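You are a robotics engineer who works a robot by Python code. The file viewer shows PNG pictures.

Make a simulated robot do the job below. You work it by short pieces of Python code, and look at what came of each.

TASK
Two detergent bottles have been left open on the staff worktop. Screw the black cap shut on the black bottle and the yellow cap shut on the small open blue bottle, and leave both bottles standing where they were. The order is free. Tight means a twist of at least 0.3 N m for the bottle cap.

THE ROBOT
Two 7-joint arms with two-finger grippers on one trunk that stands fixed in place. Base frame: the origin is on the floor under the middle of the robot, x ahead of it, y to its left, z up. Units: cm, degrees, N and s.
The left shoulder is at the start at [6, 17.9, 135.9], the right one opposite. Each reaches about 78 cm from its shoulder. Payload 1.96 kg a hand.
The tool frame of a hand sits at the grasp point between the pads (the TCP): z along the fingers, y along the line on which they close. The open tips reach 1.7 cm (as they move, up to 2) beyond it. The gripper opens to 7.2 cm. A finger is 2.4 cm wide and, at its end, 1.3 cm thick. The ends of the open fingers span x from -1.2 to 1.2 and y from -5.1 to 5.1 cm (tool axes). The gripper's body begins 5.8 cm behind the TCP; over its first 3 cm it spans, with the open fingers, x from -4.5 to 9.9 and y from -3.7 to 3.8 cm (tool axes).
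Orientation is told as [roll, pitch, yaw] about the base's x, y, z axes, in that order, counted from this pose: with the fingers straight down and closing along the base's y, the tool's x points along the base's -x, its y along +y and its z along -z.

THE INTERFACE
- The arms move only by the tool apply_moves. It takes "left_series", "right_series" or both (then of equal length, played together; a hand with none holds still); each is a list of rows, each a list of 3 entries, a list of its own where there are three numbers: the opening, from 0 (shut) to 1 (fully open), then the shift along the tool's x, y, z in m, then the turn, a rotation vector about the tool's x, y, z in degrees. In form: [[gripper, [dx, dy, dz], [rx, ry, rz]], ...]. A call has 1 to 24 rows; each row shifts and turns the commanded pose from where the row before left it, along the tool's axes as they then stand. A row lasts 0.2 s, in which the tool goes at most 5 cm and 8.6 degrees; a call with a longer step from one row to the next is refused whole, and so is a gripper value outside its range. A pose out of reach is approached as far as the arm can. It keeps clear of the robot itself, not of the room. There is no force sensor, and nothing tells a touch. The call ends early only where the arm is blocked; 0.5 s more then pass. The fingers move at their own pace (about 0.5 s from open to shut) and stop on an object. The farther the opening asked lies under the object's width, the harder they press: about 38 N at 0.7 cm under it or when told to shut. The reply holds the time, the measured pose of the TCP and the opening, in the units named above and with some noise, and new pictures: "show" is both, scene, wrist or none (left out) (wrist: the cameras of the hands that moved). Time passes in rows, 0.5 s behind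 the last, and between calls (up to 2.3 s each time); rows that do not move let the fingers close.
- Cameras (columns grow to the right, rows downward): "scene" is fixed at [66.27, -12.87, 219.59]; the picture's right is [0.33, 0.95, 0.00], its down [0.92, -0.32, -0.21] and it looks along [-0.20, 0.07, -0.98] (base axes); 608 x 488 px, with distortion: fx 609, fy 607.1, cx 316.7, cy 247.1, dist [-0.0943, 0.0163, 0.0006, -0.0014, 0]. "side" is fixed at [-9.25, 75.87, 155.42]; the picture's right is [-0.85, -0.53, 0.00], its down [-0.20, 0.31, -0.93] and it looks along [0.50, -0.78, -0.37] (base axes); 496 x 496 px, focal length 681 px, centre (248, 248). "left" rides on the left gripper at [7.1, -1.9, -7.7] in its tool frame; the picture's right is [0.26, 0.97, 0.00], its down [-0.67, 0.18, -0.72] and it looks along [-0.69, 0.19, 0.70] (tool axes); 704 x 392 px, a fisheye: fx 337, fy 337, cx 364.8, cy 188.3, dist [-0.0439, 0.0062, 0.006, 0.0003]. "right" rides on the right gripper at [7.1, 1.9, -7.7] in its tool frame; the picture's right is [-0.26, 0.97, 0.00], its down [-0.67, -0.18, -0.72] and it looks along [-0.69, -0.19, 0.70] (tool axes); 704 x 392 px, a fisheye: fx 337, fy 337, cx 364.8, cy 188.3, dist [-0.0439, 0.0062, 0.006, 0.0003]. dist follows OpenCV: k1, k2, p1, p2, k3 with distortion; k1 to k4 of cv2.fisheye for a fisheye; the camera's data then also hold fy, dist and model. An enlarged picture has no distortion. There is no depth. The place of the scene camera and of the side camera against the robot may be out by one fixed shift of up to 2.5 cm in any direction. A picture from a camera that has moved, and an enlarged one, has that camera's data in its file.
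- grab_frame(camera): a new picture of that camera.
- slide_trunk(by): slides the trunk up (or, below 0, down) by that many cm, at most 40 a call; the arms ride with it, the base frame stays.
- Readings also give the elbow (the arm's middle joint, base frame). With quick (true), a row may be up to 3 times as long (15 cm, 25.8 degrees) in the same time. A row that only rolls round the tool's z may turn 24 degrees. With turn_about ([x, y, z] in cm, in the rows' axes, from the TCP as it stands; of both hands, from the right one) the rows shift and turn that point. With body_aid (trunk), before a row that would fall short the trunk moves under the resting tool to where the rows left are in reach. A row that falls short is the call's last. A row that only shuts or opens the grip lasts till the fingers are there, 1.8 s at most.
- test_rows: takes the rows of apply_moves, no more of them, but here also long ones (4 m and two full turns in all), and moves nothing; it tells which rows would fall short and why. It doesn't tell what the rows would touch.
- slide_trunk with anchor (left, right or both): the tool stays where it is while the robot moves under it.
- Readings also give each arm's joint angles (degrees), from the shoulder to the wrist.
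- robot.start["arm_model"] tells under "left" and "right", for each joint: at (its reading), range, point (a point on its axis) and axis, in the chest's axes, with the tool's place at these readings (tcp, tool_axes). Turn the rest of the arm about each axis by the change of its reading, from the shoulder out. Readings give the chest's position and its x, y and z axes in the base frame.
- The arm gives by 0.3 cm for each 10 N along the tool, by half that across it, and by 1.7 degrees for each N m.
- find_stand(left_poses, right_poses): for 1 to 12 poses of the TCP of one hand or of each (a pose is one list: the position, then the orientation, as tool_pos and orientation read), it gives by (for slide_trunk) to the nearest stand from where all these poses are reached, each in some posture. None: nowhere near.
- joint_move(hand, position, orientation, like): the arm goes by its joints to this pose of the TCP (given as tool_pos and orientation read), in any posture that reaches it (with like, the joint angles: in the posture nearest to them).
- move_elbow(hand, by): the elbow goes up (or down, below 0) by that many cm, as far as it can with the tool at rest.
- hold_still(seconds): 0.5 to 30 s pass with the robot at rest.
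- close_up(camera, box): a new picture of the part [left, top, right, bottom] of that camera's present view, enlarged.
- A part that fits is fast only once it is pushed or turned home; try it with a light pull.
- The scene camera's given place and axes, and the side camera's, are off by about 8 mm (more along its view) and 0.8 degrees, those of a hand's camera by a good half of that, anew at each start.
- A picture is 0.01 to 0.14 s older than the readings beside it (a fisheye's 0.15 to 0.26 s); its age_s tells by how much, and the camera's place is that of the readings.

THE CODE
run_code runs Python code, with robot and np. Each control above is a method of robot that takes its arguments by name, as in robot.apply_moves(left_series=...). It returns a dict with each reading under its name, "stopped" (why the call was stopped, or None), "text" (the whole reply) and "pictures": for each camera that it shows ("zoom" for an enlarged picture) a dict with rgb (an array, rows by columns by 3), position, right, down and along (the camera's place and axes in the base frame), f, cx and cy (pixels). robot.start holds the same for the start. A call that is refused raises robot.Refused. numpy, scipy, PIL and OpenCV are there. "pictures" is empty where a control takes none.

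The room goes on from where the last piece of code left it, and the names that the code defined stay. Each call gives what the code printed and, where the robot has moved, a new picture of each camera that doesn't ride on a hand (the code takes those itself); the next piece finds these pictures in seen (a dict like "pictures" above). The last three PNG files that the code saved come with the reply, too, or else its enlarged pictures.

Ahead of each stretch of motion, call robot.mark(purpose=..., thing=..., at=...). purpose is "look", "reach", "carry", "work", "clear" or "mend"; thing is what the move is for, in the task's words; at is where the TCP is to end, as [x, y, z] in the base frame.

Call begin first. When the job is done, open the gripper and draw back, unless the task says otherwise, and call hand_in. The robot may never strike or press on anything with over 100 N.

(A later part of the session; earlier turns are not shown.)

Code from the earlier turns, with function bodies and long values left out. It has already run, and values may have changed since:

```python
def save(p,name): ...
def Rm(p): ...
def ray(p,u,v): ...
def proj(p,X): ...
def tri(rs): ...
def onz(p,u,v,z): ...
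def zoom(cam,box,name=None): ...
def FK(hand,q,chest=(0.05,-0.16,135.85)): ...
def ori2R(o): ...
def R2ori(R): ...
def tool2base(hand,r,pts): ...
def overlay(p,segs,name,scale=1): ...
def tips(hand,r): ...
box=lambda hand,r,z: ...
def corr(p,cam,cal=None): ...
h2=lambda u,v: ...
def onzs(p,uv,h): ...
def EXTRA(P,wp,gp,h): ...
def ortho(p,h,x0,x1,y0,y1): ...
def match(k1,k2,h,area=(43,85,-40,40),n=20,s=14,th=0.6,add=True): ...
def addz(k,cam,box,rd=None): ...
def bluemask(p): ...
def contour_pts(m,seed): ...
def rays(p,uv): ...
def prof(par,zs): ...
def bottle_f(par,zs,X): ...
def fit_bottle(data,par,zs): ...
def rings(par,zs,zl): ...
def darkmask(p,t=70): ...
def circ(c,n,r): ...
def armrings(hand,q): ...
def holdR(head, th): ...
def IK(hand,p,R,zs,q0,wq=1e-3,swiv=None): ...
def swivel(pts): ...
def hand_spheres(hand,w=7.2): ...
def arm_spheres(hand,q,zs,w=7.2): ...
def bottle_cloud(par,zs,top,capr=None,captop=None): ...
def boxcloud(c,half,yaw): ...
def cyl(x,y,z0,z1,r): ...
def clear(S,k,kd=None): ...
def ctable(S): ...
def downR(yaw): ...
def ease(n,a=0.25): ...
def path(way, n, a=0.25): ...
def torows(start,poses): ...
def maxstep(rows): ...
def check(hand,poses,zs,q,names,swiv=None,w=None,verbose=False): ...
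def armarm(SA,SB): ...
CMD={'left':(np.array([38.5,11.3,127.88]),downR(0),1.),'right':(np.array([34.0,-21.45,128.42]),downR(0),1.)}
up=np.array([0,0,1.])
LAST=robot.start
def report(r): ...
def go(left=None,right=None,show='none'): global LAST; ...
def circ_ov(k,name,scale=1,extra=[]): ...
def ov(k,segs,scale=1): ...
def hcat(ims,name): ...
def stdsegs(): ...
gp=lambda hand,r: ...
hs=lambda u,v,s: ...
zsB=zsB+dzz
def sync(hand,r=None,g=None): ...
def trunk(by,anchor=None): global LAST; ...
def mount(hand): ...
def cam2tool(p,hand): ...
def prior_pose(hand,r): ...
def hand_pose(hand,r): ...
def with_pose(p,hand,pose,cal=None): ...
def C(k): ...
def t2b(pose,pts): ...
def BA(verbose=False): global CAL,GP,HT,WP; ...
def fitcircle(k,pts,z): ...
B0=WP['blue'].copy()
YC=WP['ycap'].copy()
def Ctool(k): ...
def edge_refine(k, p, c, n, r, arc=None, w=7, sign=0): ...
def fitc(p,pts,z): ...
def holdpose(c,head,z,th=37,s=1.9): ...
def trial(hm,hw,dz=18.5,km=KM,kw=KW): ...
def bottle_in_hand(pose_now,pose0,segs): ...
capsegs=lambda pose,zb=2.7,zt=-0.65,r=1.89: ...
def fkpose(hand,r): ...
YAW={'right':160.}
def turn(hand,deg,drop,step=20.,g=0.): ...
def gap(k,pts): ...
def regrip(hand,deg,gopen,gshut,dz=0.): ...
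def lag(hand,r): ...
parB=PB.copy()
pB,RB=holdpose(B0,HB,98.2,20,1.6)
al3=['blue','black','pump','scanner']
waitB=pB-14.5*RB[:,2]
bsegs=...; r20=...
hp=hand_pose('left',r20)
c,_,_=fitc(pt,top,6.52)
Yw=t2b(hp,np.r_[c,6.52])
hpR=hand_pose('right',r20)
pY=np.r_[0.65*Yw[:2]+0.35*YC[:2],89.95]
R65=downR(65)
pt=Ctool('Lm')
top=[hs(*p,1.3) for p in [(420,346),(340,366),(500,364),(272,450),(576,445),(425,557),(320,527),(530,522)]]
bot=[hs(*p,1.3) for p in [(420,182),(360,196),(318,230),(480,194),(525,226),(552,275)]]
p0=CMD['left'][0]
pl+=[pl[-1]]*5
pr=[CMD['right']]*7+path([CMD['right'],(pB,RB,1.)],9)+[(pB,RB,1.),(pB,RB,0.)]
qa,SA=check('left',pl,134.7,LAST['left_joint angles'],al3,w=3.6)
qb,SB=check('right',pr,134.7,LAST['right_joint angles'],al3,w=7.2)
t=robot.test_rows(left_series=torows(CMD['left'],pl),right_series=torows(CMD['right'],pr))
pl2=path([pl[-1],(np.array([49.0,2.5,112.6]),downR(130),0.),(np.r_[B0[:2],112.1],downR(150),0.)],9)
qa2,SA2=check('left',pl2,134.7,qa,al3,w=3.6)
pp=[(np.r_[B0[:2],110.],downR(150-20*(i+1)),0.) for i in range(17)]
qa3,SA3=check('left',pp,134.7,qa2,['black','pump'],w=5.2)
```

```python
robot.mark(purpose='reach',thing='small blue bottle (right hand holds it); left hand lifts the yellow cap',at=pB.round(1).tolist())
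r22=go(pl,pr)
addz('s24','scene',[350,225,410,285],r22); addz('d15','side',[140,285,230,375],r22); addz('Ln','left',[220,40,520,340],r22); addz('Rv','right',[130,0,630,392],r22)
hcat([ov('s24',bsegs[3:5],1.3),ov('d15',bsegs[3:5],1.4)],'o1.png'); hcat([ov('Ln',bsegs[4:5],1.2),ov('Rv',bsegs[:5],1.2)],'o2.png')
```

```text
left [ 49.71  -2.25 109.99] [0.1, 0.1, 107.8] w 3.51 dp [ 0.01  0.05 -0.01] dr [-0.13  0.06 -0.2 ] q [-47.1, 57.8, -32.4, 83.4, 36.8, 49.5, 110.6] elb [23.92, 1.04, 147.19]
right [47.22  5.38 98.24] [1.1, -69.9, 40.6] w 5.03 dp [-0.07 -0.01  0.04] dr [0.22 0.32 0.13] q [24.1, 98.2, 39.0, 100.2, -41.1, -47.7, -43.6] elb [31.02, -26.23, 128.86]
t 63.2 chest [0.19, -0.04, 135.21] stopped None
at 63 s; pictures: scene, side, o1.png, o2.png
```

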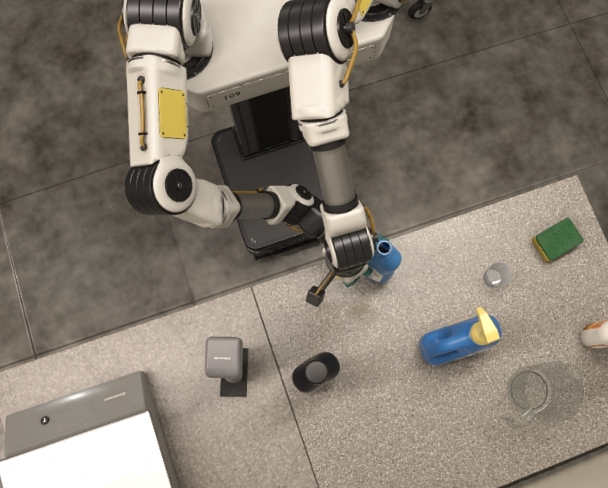

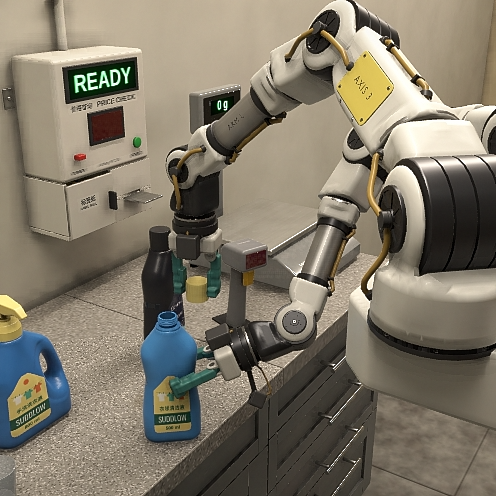

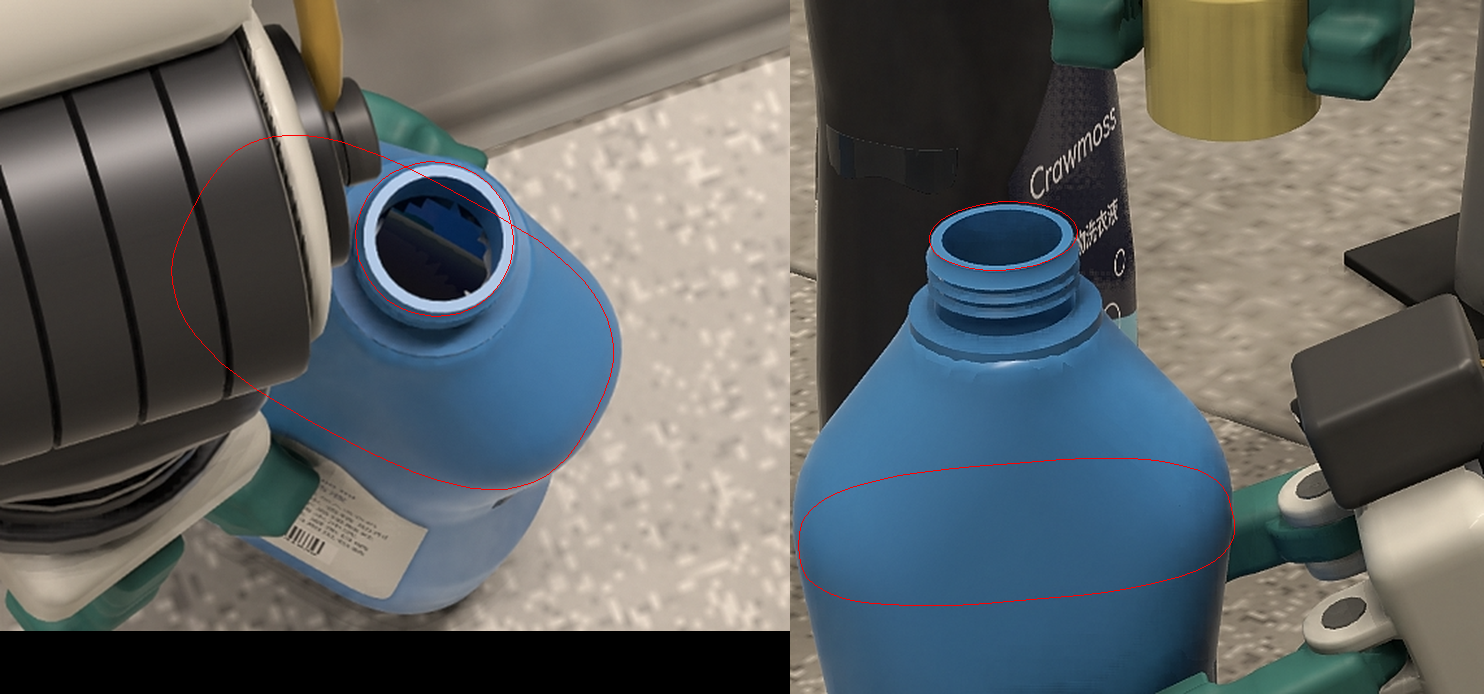

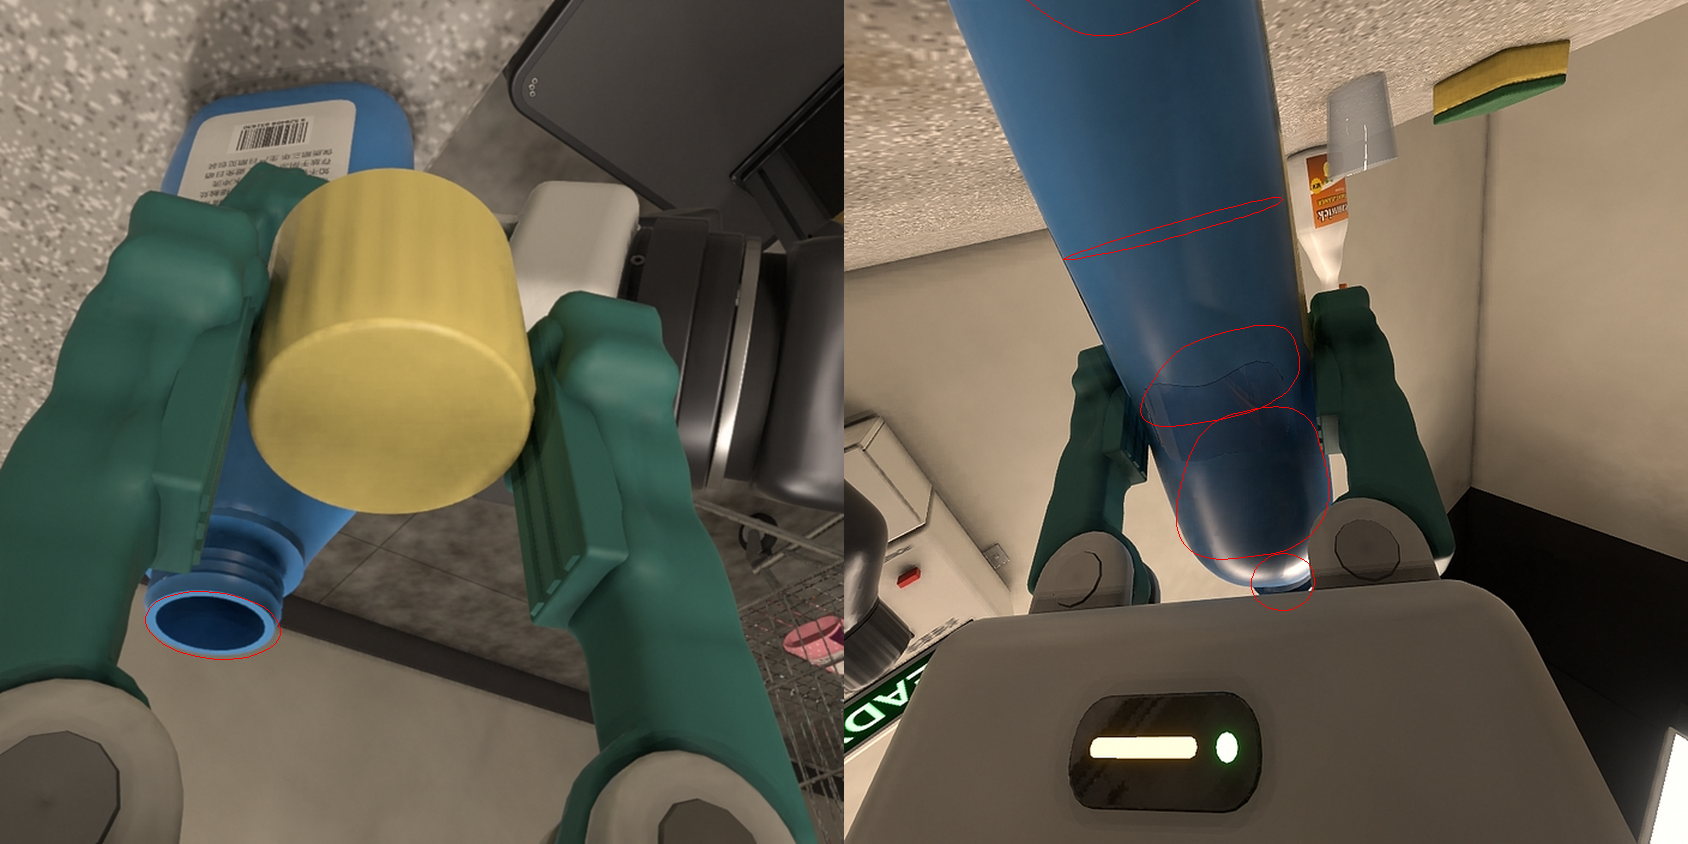

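```python
o=[hs(*p,1.3) for p in [(438,165),(364,238),(440,312),(514,238)]]; print(fitc(C('s24'),o,108.44))
NB=np.array([48.49,6.50,108.44]); OFF=np.array([0.1,0.0,0.])
def capat(xy,z,yaw): 
    R=downR(yaw); return np.r_[xy[:2],z]-R@OFF,R
Y0=172.
pl2=path([CMD['left'],(np.array([49.1,1.8,112.5]),downR(140),0.),(*capat(NB,112.1,Y0),0.)],11)
qa2,SA2=check('left',pl2,135.2,LAST['left_joint angles'],al3,w=3.6); print(maxstep(torows(CMD['left'],pl2)))
t=robot.test_rows(left_series=torows(CMD['left'],pl2)); print(t['text'])
if 'every row is in reach' in t['text']:
    robot.mark(purpose='carry',thing='yellow cap onto the small blue bottle',at=[48.5,6.5,109.8])
    r23=go(pl2); YAW['left']=Y0; print([l for l in r23['text'].split('\n') if 'allow' in l])
    addz('Lo','left',[280,20,460,200],r23); addz('d16','side',[135,265,205,335],r23)
    nsegs=[circ(NB,up,1.36),circ(NB-up*0.35,up,1.48),circ(NB-up*1.05,up,1.48),circ(NB-up*1.7,up,1.87)]
    ycap=lambda pose:[t2b(pose,circ([0.1,0,2.62],up,1.73)),t2b(pose,circ([0.1,0,-0.35],up,1.67))]
    hp=hand_pose('left',r23); print(hp[0],R2ori(hp[1]))
    hcat([ov('Lo',nsegs+ycap(hp),1.3),ov('d16',nsegs+ycap(hp),1.8)],'o1.png')
```

```text
(array([48.502,  6.526]), np.float64(1.332), np.float64(0.001))
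left err 0.0 {'blue': 2.0, 'black': 9.9, 'pump': 13.2, 'scanner': 17.3, 'table': 21.1} q [-49.  55. -45.  96.  49.  51. 155.] swiv -36
(np.float64(1.16), np.float64(7.07))
every row is in reach
left [ 48.35   6.61 112.12] [0.1, 0.0, 171.9] w 3.51 dp [-0.04  0.1   0.02] dr [-0.1   0.01 -0.1 ] q [-47.4, 51.6, -42.2, 97.6, 44.6, 48.9, 157.0] elb [23.3, 2.47, 149.71]
right [47.22  5.4  98.24] [0.9, -69.9, 40.7] w 5.03 dp [-0.07  0.01  0.04] dr [0.17 0.28 0.05] q [24.1, 98.0, 39.1, 100.5, -40.9, -47.8, -43.7] elb [30.7, -26.67, 128.53]
t 65.9 chest [0.21, -0.04, 134.97] stopped None
["left joints allow a turn about the tool's z of: [360.0, -20.0]"]
[ 48.36837637   6.49846974 112.19491942] [9.54291209e-02 1.28614205e-02 1.71970396e+02]
at 66 s; pictures: scene, side, o1.png
```

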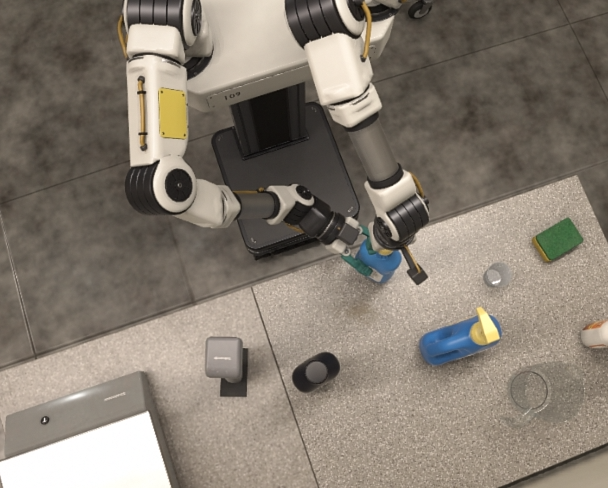

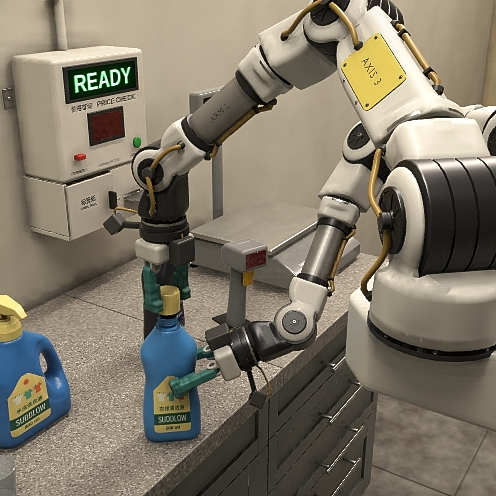

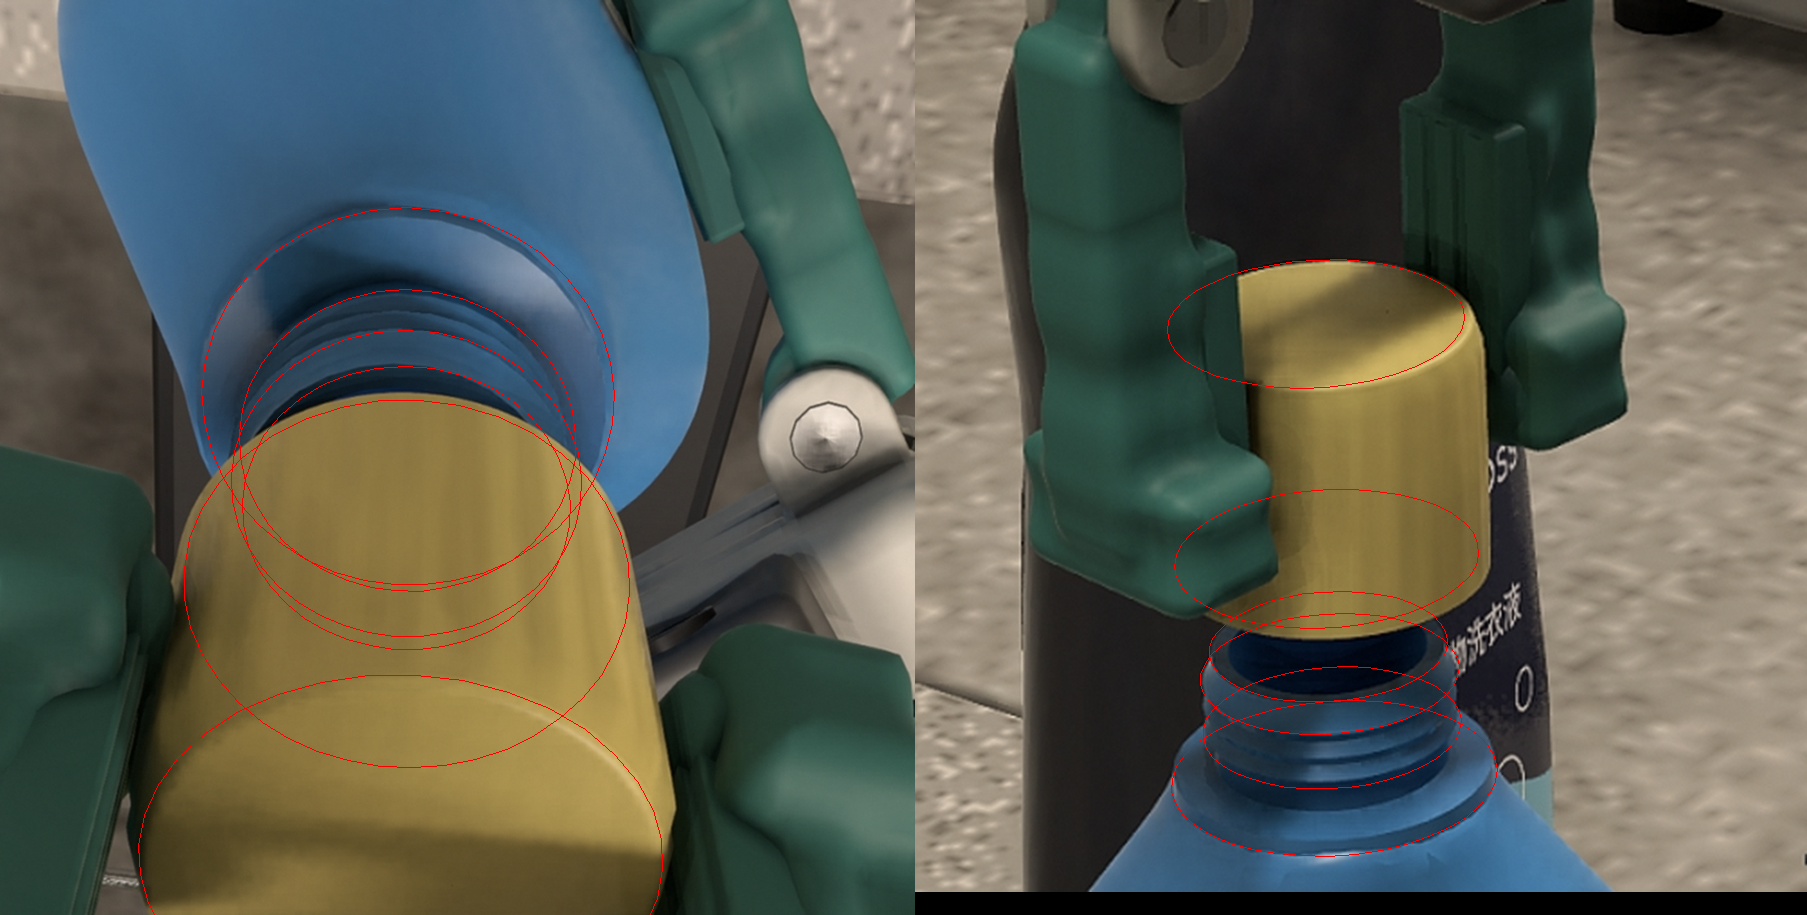

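```python
p0,R_,_=CMD['left']; sh=np.array([0.07,0.02,0])
pl=path([CMD['left'],(p0+sh-up*0.6,R_,0.),(p0+sh-up*2.0,R_,0.)],6)
r24=go(pl)
for r in (r23,r24):
    for h in('left','right'):
        p,T,_,_=FK(h,r[h+'_joint angles'],(0.2,-0.04,r['chest position'][2])); print(h,p.round(2),R2ori(T).round(2))
addz('Lp','left',[280,20,460,200],r24); addz('d17','side',[135,265,205,335],r24)
ycap=lambda pose:[t2b(pose,circ([0.04,0,2.68],up,1.76)),t2b(pose,circ([0.04,0,-0.33],up,1.69))]
hp=hand_pose('left',r24); print(hp[0])
hcat([ov('Lp',nsegs[-1:]+ycap(hp),1.3),ov('d17',nsegs[-1:]+ycap(hp),1.8)],'o1.png')
```

```text
left [ 48.4    6.76 110.24] [0.2, -0.3, 171.9] w 3.51 dp [-0.06  0.23  0.14] dr [-0.16  0.33 -0.1 ] q [-45.8, 54.3, -40.3, 96.5, 46.1, 47.3, 156.1] elb [24.11, 2.49, 148.69]
right [47.29  5.51 98.22] [1.0, -69.8, 40.8] w 5.03 dp [0.   0.12 0.02] dr [0.13 0.38 0.24] q [24.0, 97.9, 39.1, 100.5, -40.7, -47.7, -43.9] elb [31.36, -26.57, 128.55]
t 67.4 chest [0.23, 0.0, 134.98] stopped None
left [ 48.17   6.67 112.25] [2.0000e-01 7.0000e-02 1.7188e+02]
right [47.1   5.54 98.33] [  1.04 -69.96  40.65]
left [ 48.26   6.72 110.26] [ 2.6000e-01 -1.6000e-01  1.7186e+02]
right [47.11  5.56 98.33] [  0.55 -69.83  41.2 ]
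[ 48.44569468   6.670555   110.28278826]
at 67 s; pictures: scene, side, o1.png
```

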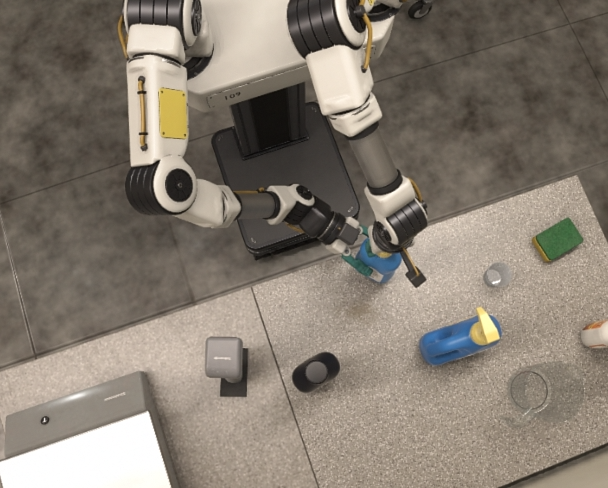

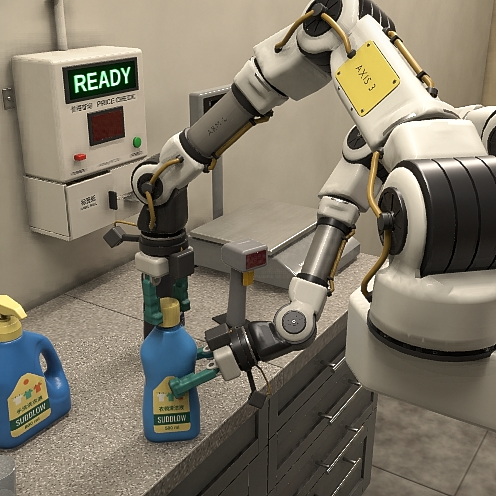

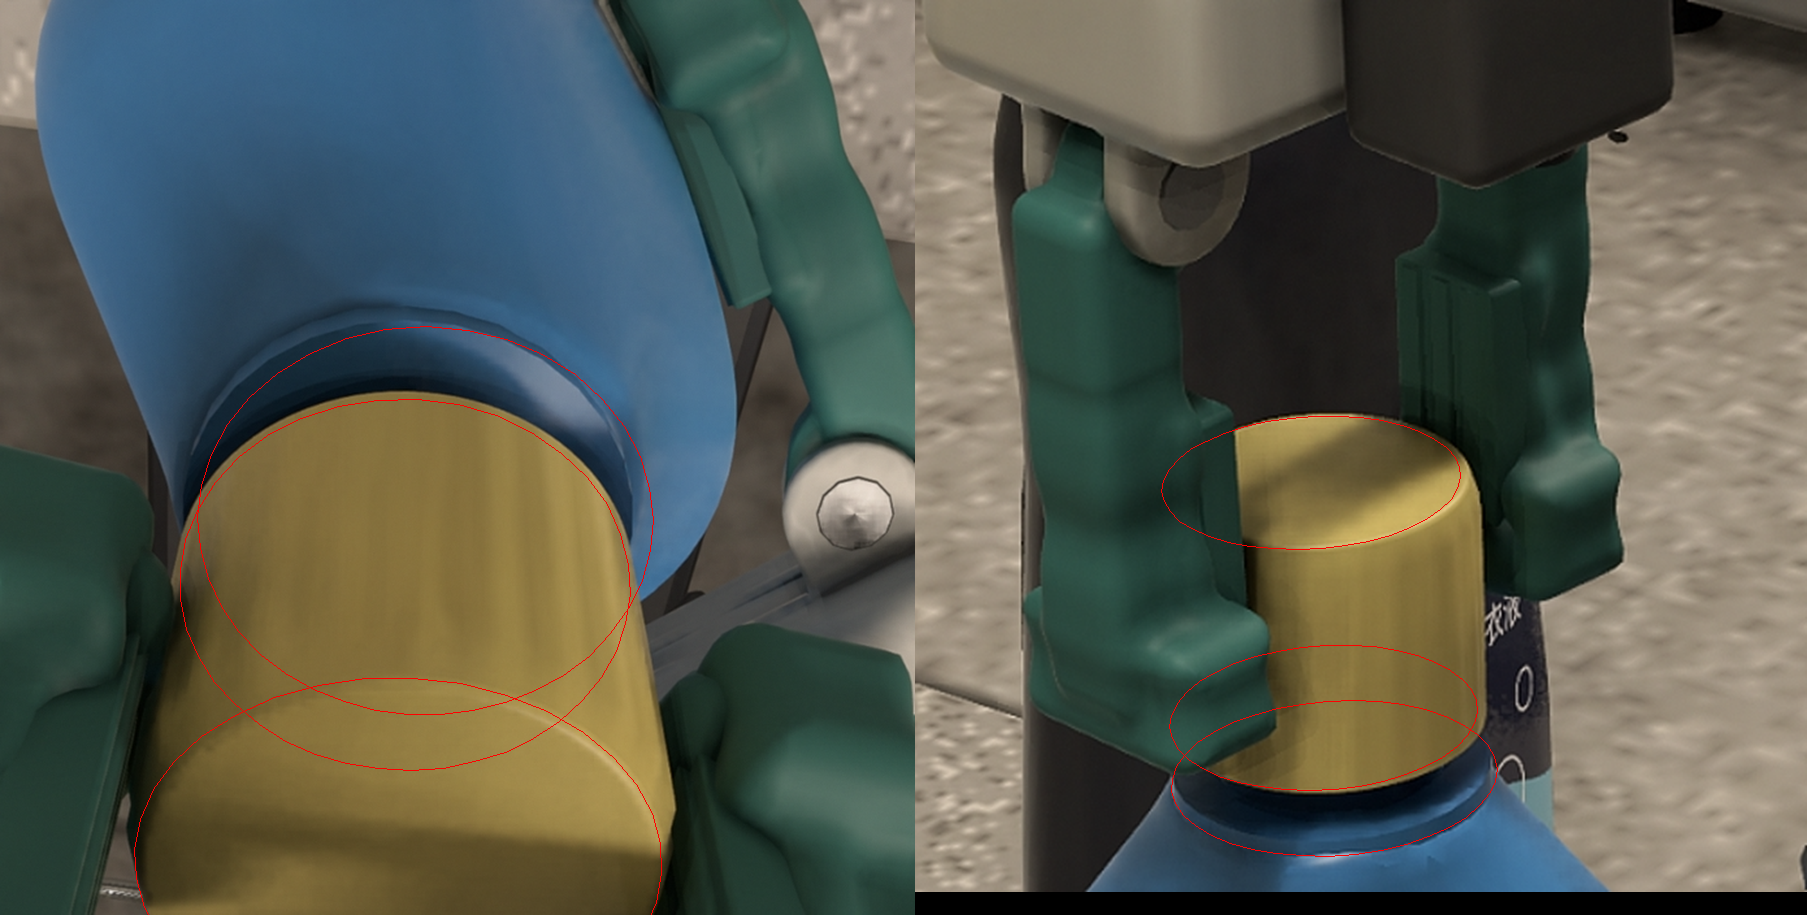

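```python
pp=[(CMD['left'][0]-up*0.5*(i+1)/18,downR(Y0-20*(i+1)),0.) for i in range(18)]
print(robot.test_rows(left_series=torows(CMD['left'],pp))['text'])
robot.mark(purpose='work',thing='screw the yellow cap shut on the small blue bottle',at=[48.5,6.5,109.7])
print('lag0',lag('left',LAST),lag('right',LAST))
r25=turn('left',260,0.40); print('LAG',lag('left',r25),lag('right',r25))
print([l for l in r25['text'].split('\n') if 'allow' in l])
addz('Lq','left',[280,20,460,200],r25); addz('d18','side',[135,265,205,335],r25)
hp=hand_pose('left',r25); print(hp[0])
hcat([ov('Lq',ycap(hp),1.3),ov('d18',nsegs[-1:]+ycap(hp),1.8)],'o1.png')
```

```text
every row is in reach
lag0 (np.float64(-0.1), np.float64(-0.14)) (np.float64(0.24), np.float64(0.22))
left [ 48.44   6.76 109.82] [0.4, -0.3, -87.8] w 3.51 dp [-0.02  0.23  0.12] dr [-0.29 -0.41  0.2 ] q [-3.2, 46.3, 14.6, 97.0, -17.0, 38.3, -61.1] elb [27.76, 15.67, 151.01]
right [47.21  5.48 98.31] [0.8, -69.7, 41.1] w 5.03 dp [-0.08  0.09  0.11] dr [0.01 0.41 0.35] q [24.1, 97.7, 39.1, 100.9, -40.4, -48.0, -44.2] elb [31.36, -26.57, 128.55]
t 70.3 chest [0.29, 0.04, 134.97] stopped None
LAG (np.float64(0.2), np.float64(0.11)) (np.float64(0.35), np.float64(0.05))
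["left joints allow a turn about the tool's z of: [130.0, -280.0]"]
[ 48.4566388    6.64874942 109.8696822 ]
at 70 s; pictures: scene, side, o1.png
```

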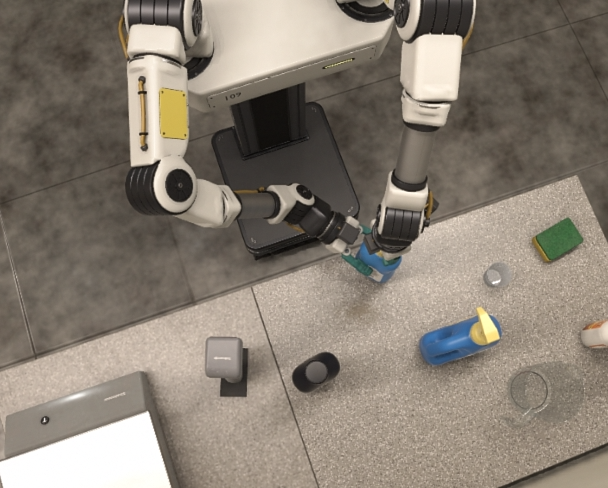

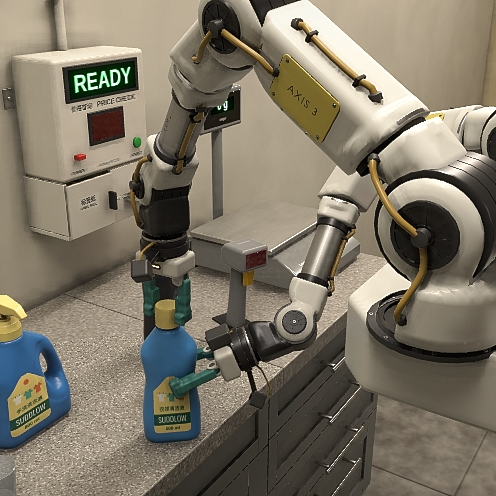

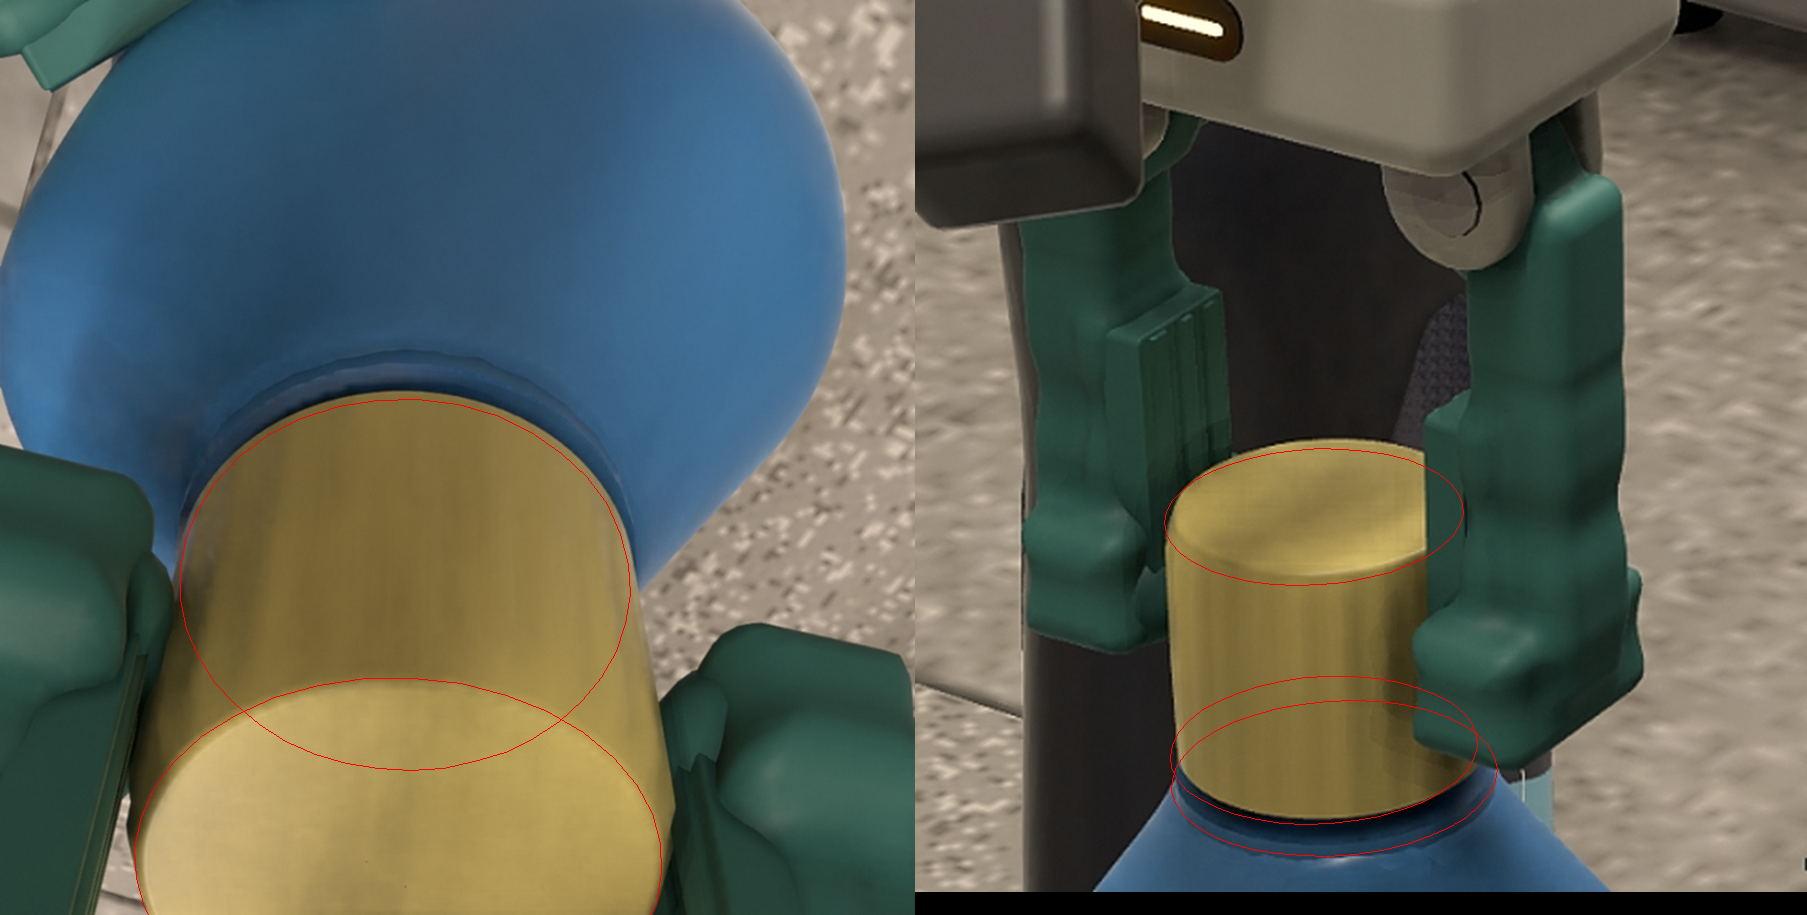

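```python
LOG=[]; tight=False
for deg in [45,30,25,20]:
    r=turn('left',deg,deg/360*0.45,step=15,g=0.); l=lag('left',r); LOG.append((YAW['left'],l,lag('right',r))); print('LAG',LOG[-1],[x for x in r['text'].split('\n') if 'allow' in x])
    if r['stopped'] or np.mean(l)>0.6: tight=True; break
r26=LAST
addz('Lr','left',[280,20,460,200],r26); addz('d19','side',[135,265,205,335],r26)
hp=hand_pose('left',r26); print(hp[0])
hcat([ov('Lr',[],1.3),ov('d19',nsegs[-1:],1.8)],'o1.png')
```

```text
left [ 48.47   6.75 109.77] [0.2, -0.2, -132.8] w 3.51 dp [0.01 0.22 0.13] dr [-0.28 -0.01  0.2 ] q [4.6, 48.6, 24.4, 96.7, -28.2, 40.6, -98.7] elb [27.86, 17.99, 150.38]
right [47.25  5.46 98.31] [1.2, -69.7, 40.4] w 5.03 dp [-0.04  0.07  0.11] dr [0.12 0.5  0.03] q [24.1, 97.7, 39.1, 100.8, -40.5, -47.7, -43.9] elb [31.02, -26.66, 128.59]
t 71.3 chest [0.28, 0.02, 134.97] stopped None
LAG (-133.0, (np.float64(0.2), np.float64(0.14)), (np.float64(0.03), np.float64(0.16))) ["left joints allow a turn about the tool's z of: [90.0, -330.0]"]
left [ 48.43   6.62 109.84] [0.2, -0.1, -163.0] w 3.51 dp [-0.03  0.09  0.23] dr [-0.22  0.04  0.  ] q [9.3, 50.6, 30.6, 96.6, -35.3, 42.6, -124.3] elb [28.68, 19.71, 149.85]
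right [47.26  5.45 98.3 ] [1.5, -69.7, 40.1] w 5.03 dp [-0.03  0.06  0.1 ] dr [0.2  0.56 0.01] q [24.2, 97.8, 39.1, 100.8, -40.5, -47.7, -43.8] elb [31.02, -26.66, 128.59]
t 72.3 chest [0.27, 0.01, 134.97] stopped None
LAG (-163.0, (np.float64(0.0), np.float64(-0.04)), (np.float64(0.01), np.float64(0.02))) ["left joints allow a turn about the tool's z of: [60.0, -360.0]"]
left [ 48.43   6.64 109.81] [0.1, 0.0, 171.7] w 3.51 dp [-0.03  0.11  0.24] dr [-0.1   0.01 -0.3 ] q [12.9, 52.5, 35.5, 96.5, -40.8, 44.5, -146.2] elb [28.83, 21.12, 149.55]
right [47.26  5.45 98.3 ] [1.6, -69.8, 40.0] w 5.03 dp [-0.03  0.06  0.1 ] dr [0.29 0.51 0.  ] q [24.2, 97.8, 39.1, 100.8, -40.6, -47.8, -43.8] elb [31.11, -26.55, 128.53]
t 73.2 chest [0.27, 0.02, 134.97] stopped None
LAG (-188.0, (np.float64(-0.3), np.float64(-0.32)), (np.float64(0.0), np.float64(0.03))) ["left joints allow a turn about the tool's z of: [30.0, -360.0]"]
left [ 48.45   6.65 109.79] [0.2, 0.0, 152.1] w 3.51 dp [-0.01  0.12  0.24] dr [-0.18  0.09  0.1 ] q [15.4, 54.2, 39.0, 96.4, -44.9, 46.2, -163.5] elb [29.29, 21.91, 148.48]
right [47.26  5.44 98.3 ] [1.7, -69.6, 39.8] w 5.03 dp [-0.03  0.05  0.1 ] dr [ 0.18  0.69 -0.1 ] q [24.2, 97.8, 39.1, 100.8, -40.6, -47.7, -43.7] elb [31.1, -26.6, 128.63]
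t 74.0 chest [0.28, 0.03, 134.97] stopped None
LAG (-208.0, (np.float64(0.1), np.float64(-0.04)), (np.float64(-0.1), np.float64(0.06))) ["left joints allow a turn about the tool's z of: [10.0, -360.0]"]
[ 48.4667376    6.56642706 109.80460841]
at 74 s; pictures: scene, side, o1.png
```

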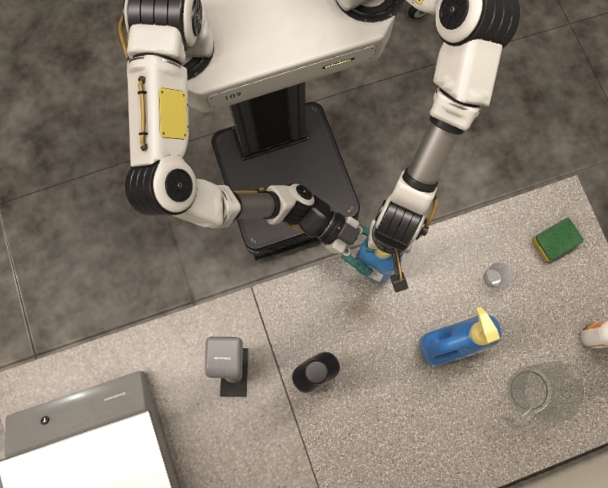

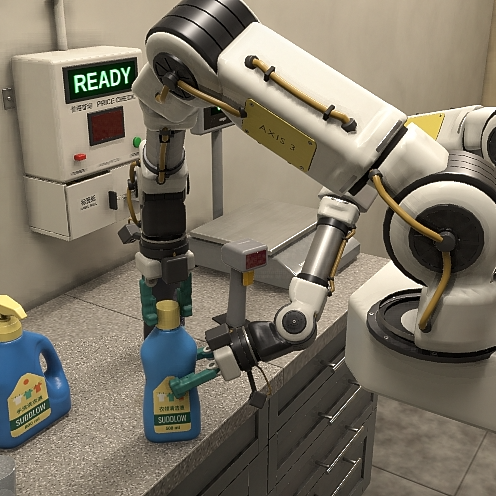

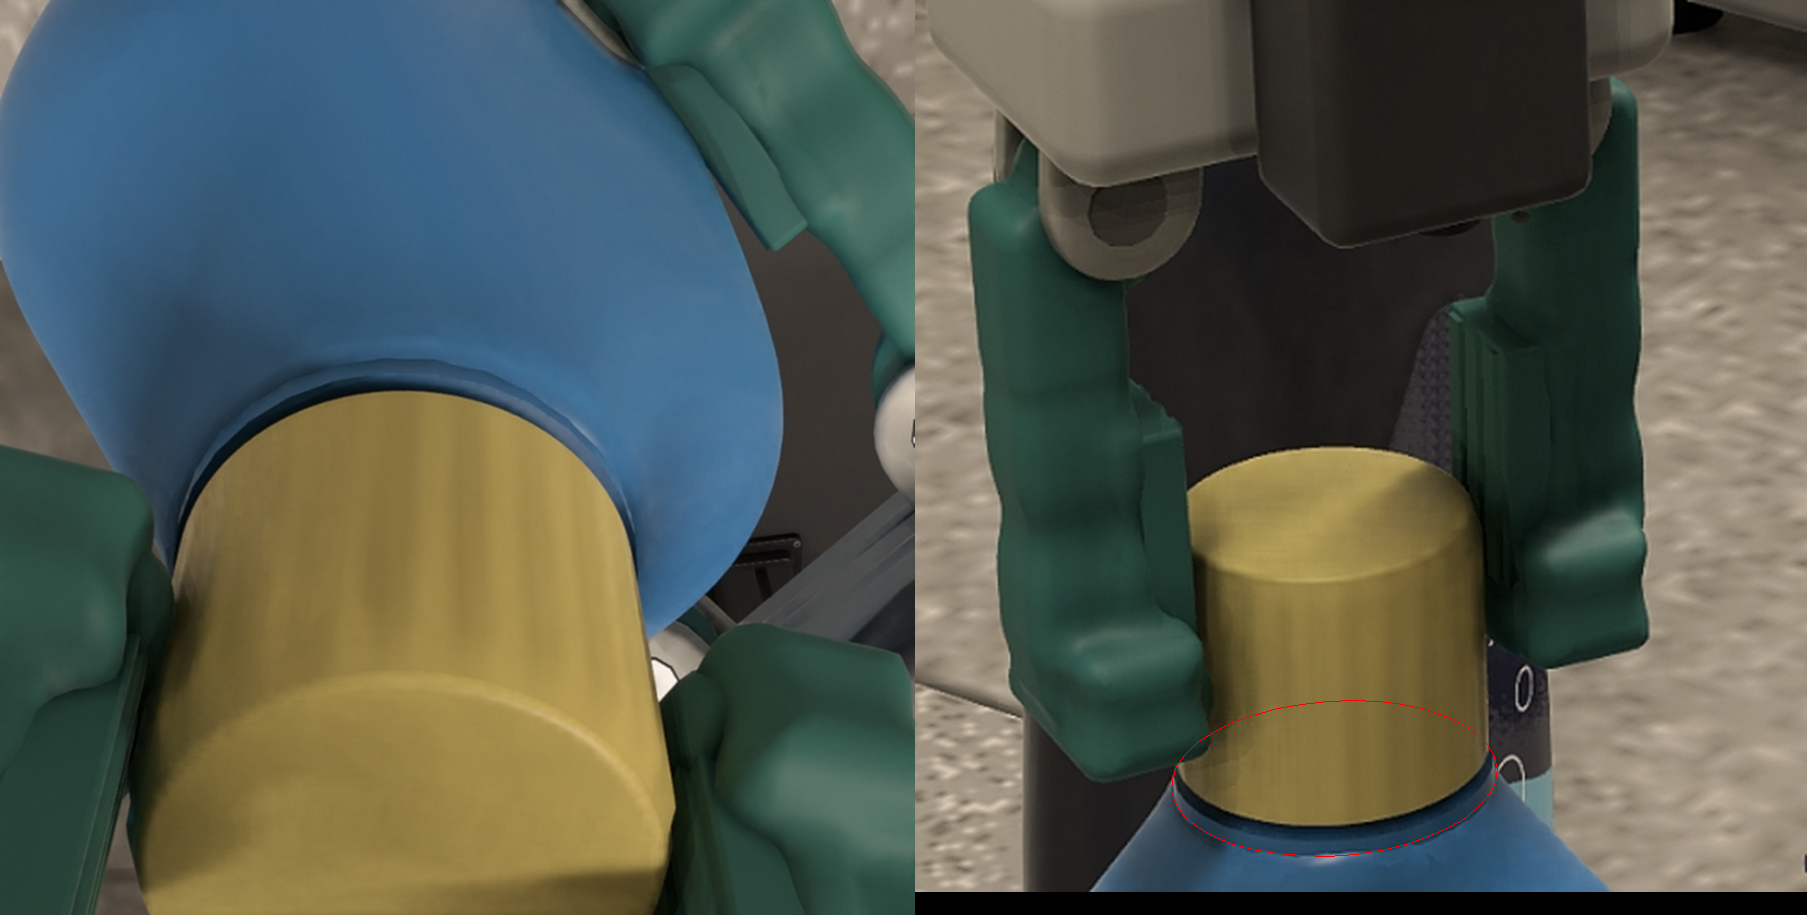

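```python
r27=regrip('left',240,0.68,0.,dz=0.15); print('lag',lag('left',r27),lag('right',r27))
base=np.mean(lag('left',r27)); LOG=[]; tight=False
for deg in [45,30,25,25,25,25,25,25]:
    r=turn('left',deg,deg/360*0.3,step=15,g=0.); l=lag('left',r); lr=lag('right',r); LOG.append((YAW['left'],l,lr)); print('LAG',LOG[-1])
    if r['stopped'] or np.mean(l)-np.mean(lr)>0.7: tight=True; break
r28=LAST
addz('Ls','left',[280,20,460,200],r28); addz('d20','side',[135,265,205,335],r28)
hcat([ov('Ls',[],1.2),ov('d20',nsegs[-1:],1.7)],'o1.png')
```

```text
left [ 48.45   6.73 109.72] [-0.2, 0.1, 32.2] w 3.59 dp [-0.01  0.2   0.02] dr [-0.22 -0.02  0.2 ] q [-23.6, 46.4, -11.2, 96.6, 13.6, 38.1, 37.4] elb [26.27, 9.49, 151.21]
right [47.25  5.47 98.3 ] [0.8, -69.8, 40.8] w 5.03 dp [-0.04  0.08  0.1 ] dr [0.08 0.33 0.05] q [24.1, 97.9, 39.1, 100.8, -40.7, -48.1, -44.0] elb [31.02, -26.74, 128.68]
t 78.2 chest [0.31, 0.02, 134.97] stopped None
lag (np.float64(0.2), np.float64(0.31)) (np.float64(0.05), np.float64(0.08))
left [ 48.46   6.69 109.57] [-0.1, -0.1, -12.9] w 3.59 dp [-0.    0.16 -0.09] dr [-0.12 -0.08  0.1 ] q [-15.7, 45.9, -1.1, 96.4, 1.5, 37.6, 0.8] elb [27.17, 11.98, 151.37]
right [47.26  5.46 98.3 ] [1.2, -69.9, 40.4] w 5.03 dp [-0.03  0.07  0.1 ] dr [0.25 0.35 0.03] q [24.2, 97.9, 39.1, 100.8, -40.6, -48.0, -43.9] elb [30.99, -26.67, 128.82]
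t 79.8 chest [0.32, 0.03, 134.97] stopped None
LAG (-13.0, (np.float64(0.1), np.float64(0.05)), (np.float64(0.03), np.float64(-0.07)))
left [ 48.41   6.7  109.54] [0.0, 0.1, -42.1] w 3.57 dp [-0.05  0.17 -0.1 ] dr [0.07 0.07 0.9 ] q [-10.5, 46.1, 5.4, 96.4, -6.3, 37.8, -22.8] elb [27.56, 13.44, 151.0]
right [47.24  5.44 98.3 ] [1.0, -69.8, 39.6] w 5.03 dp [-0.05  0.05  0.1 ] dr [ 0.13  0.38 -0.96] q [24.0, 98.1, 39.2, 101.0, -39.4, -48.9, -44.7] elb [30.91, -26.64, 128.34]
t 80.7 chest [0.29, 0.03, 134.97] stopped None
LAG (-43.0, (np.float64(0.9), np.float64(0.96)), (np.float64(-0.96), np.float64(-0.95)))
at 81 s; pictures: scene, side, o1.png
```

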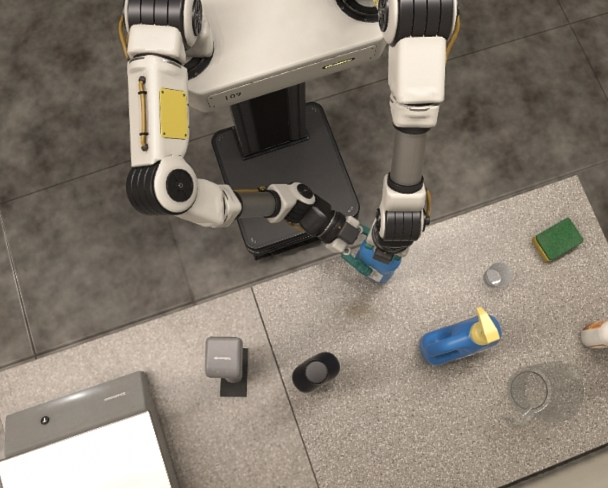

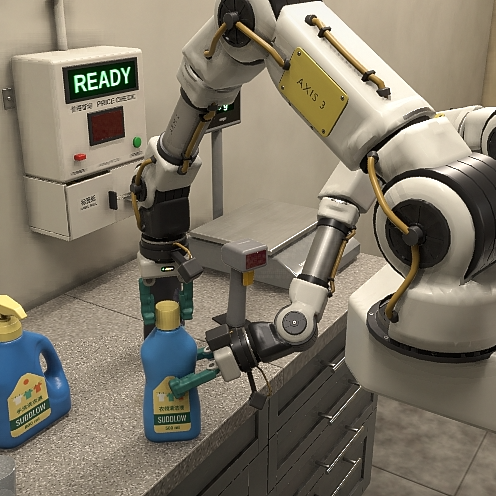

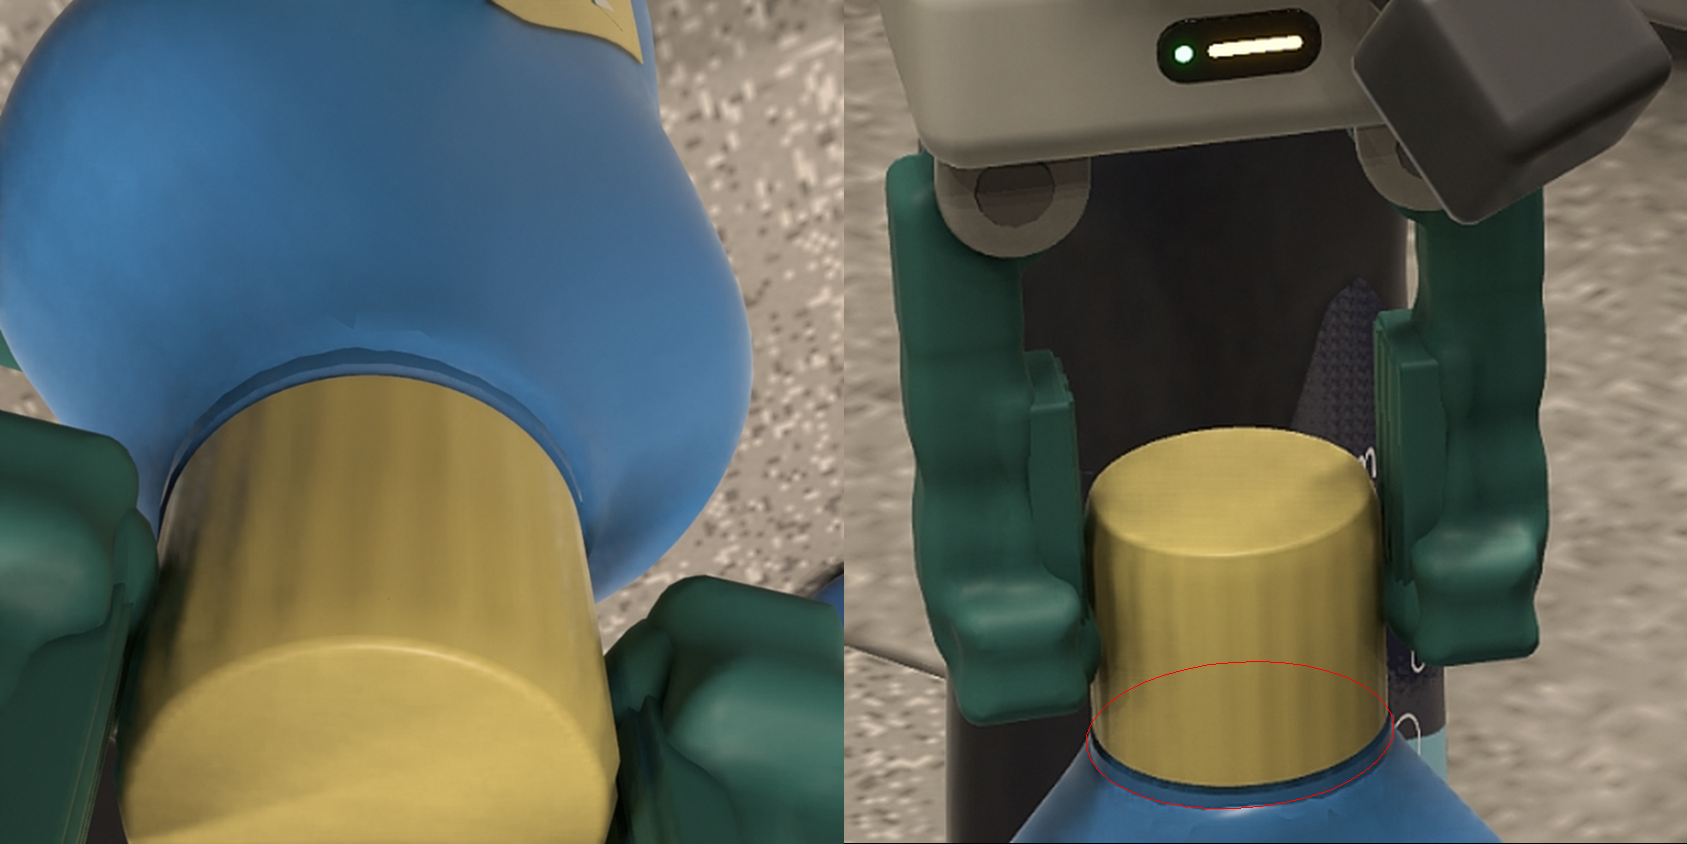

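```python
r29=turn('left',5,0.0,step=2.5,g=0.); print('LAG',lag('left',r29),lag('right',r29))
addz('d21','side',[130,265,270,450],r29); ov('d21',[],1.7).save('o1.png')
```

```text
left [ 48.44   6.66 109.53] [0.0, 0.2, -46.9] w 3.52 dp [-0.02  0.13 -0.11] dr [0.15 0.14 1.1 ] q [-9.8, 46.3, 6.3, 96.2, -7.6, 38.0, -26.6] elb [27.54, 13.58, 151.01]
right [47.24  5.42 98.14] [1.4, -69.8, 39.2] w 5.03 dp [-0.05  0.03 -0.06] dr [ 0.24  0.46 -0.99] q [24.1, 98.1, 39.2, 101.0, -39.6, -48.8, -44.5] elb [31.0, -26.8, 128.57]
t 81.3 chest [0.29, 0.02, 134.96] stopped None
LAG (np.float64(1.1), np.float64(1.22)) (np.float64(-0.99), np.float64(-0.9))
at 81 s; pictures: scene, side, o1.png
```

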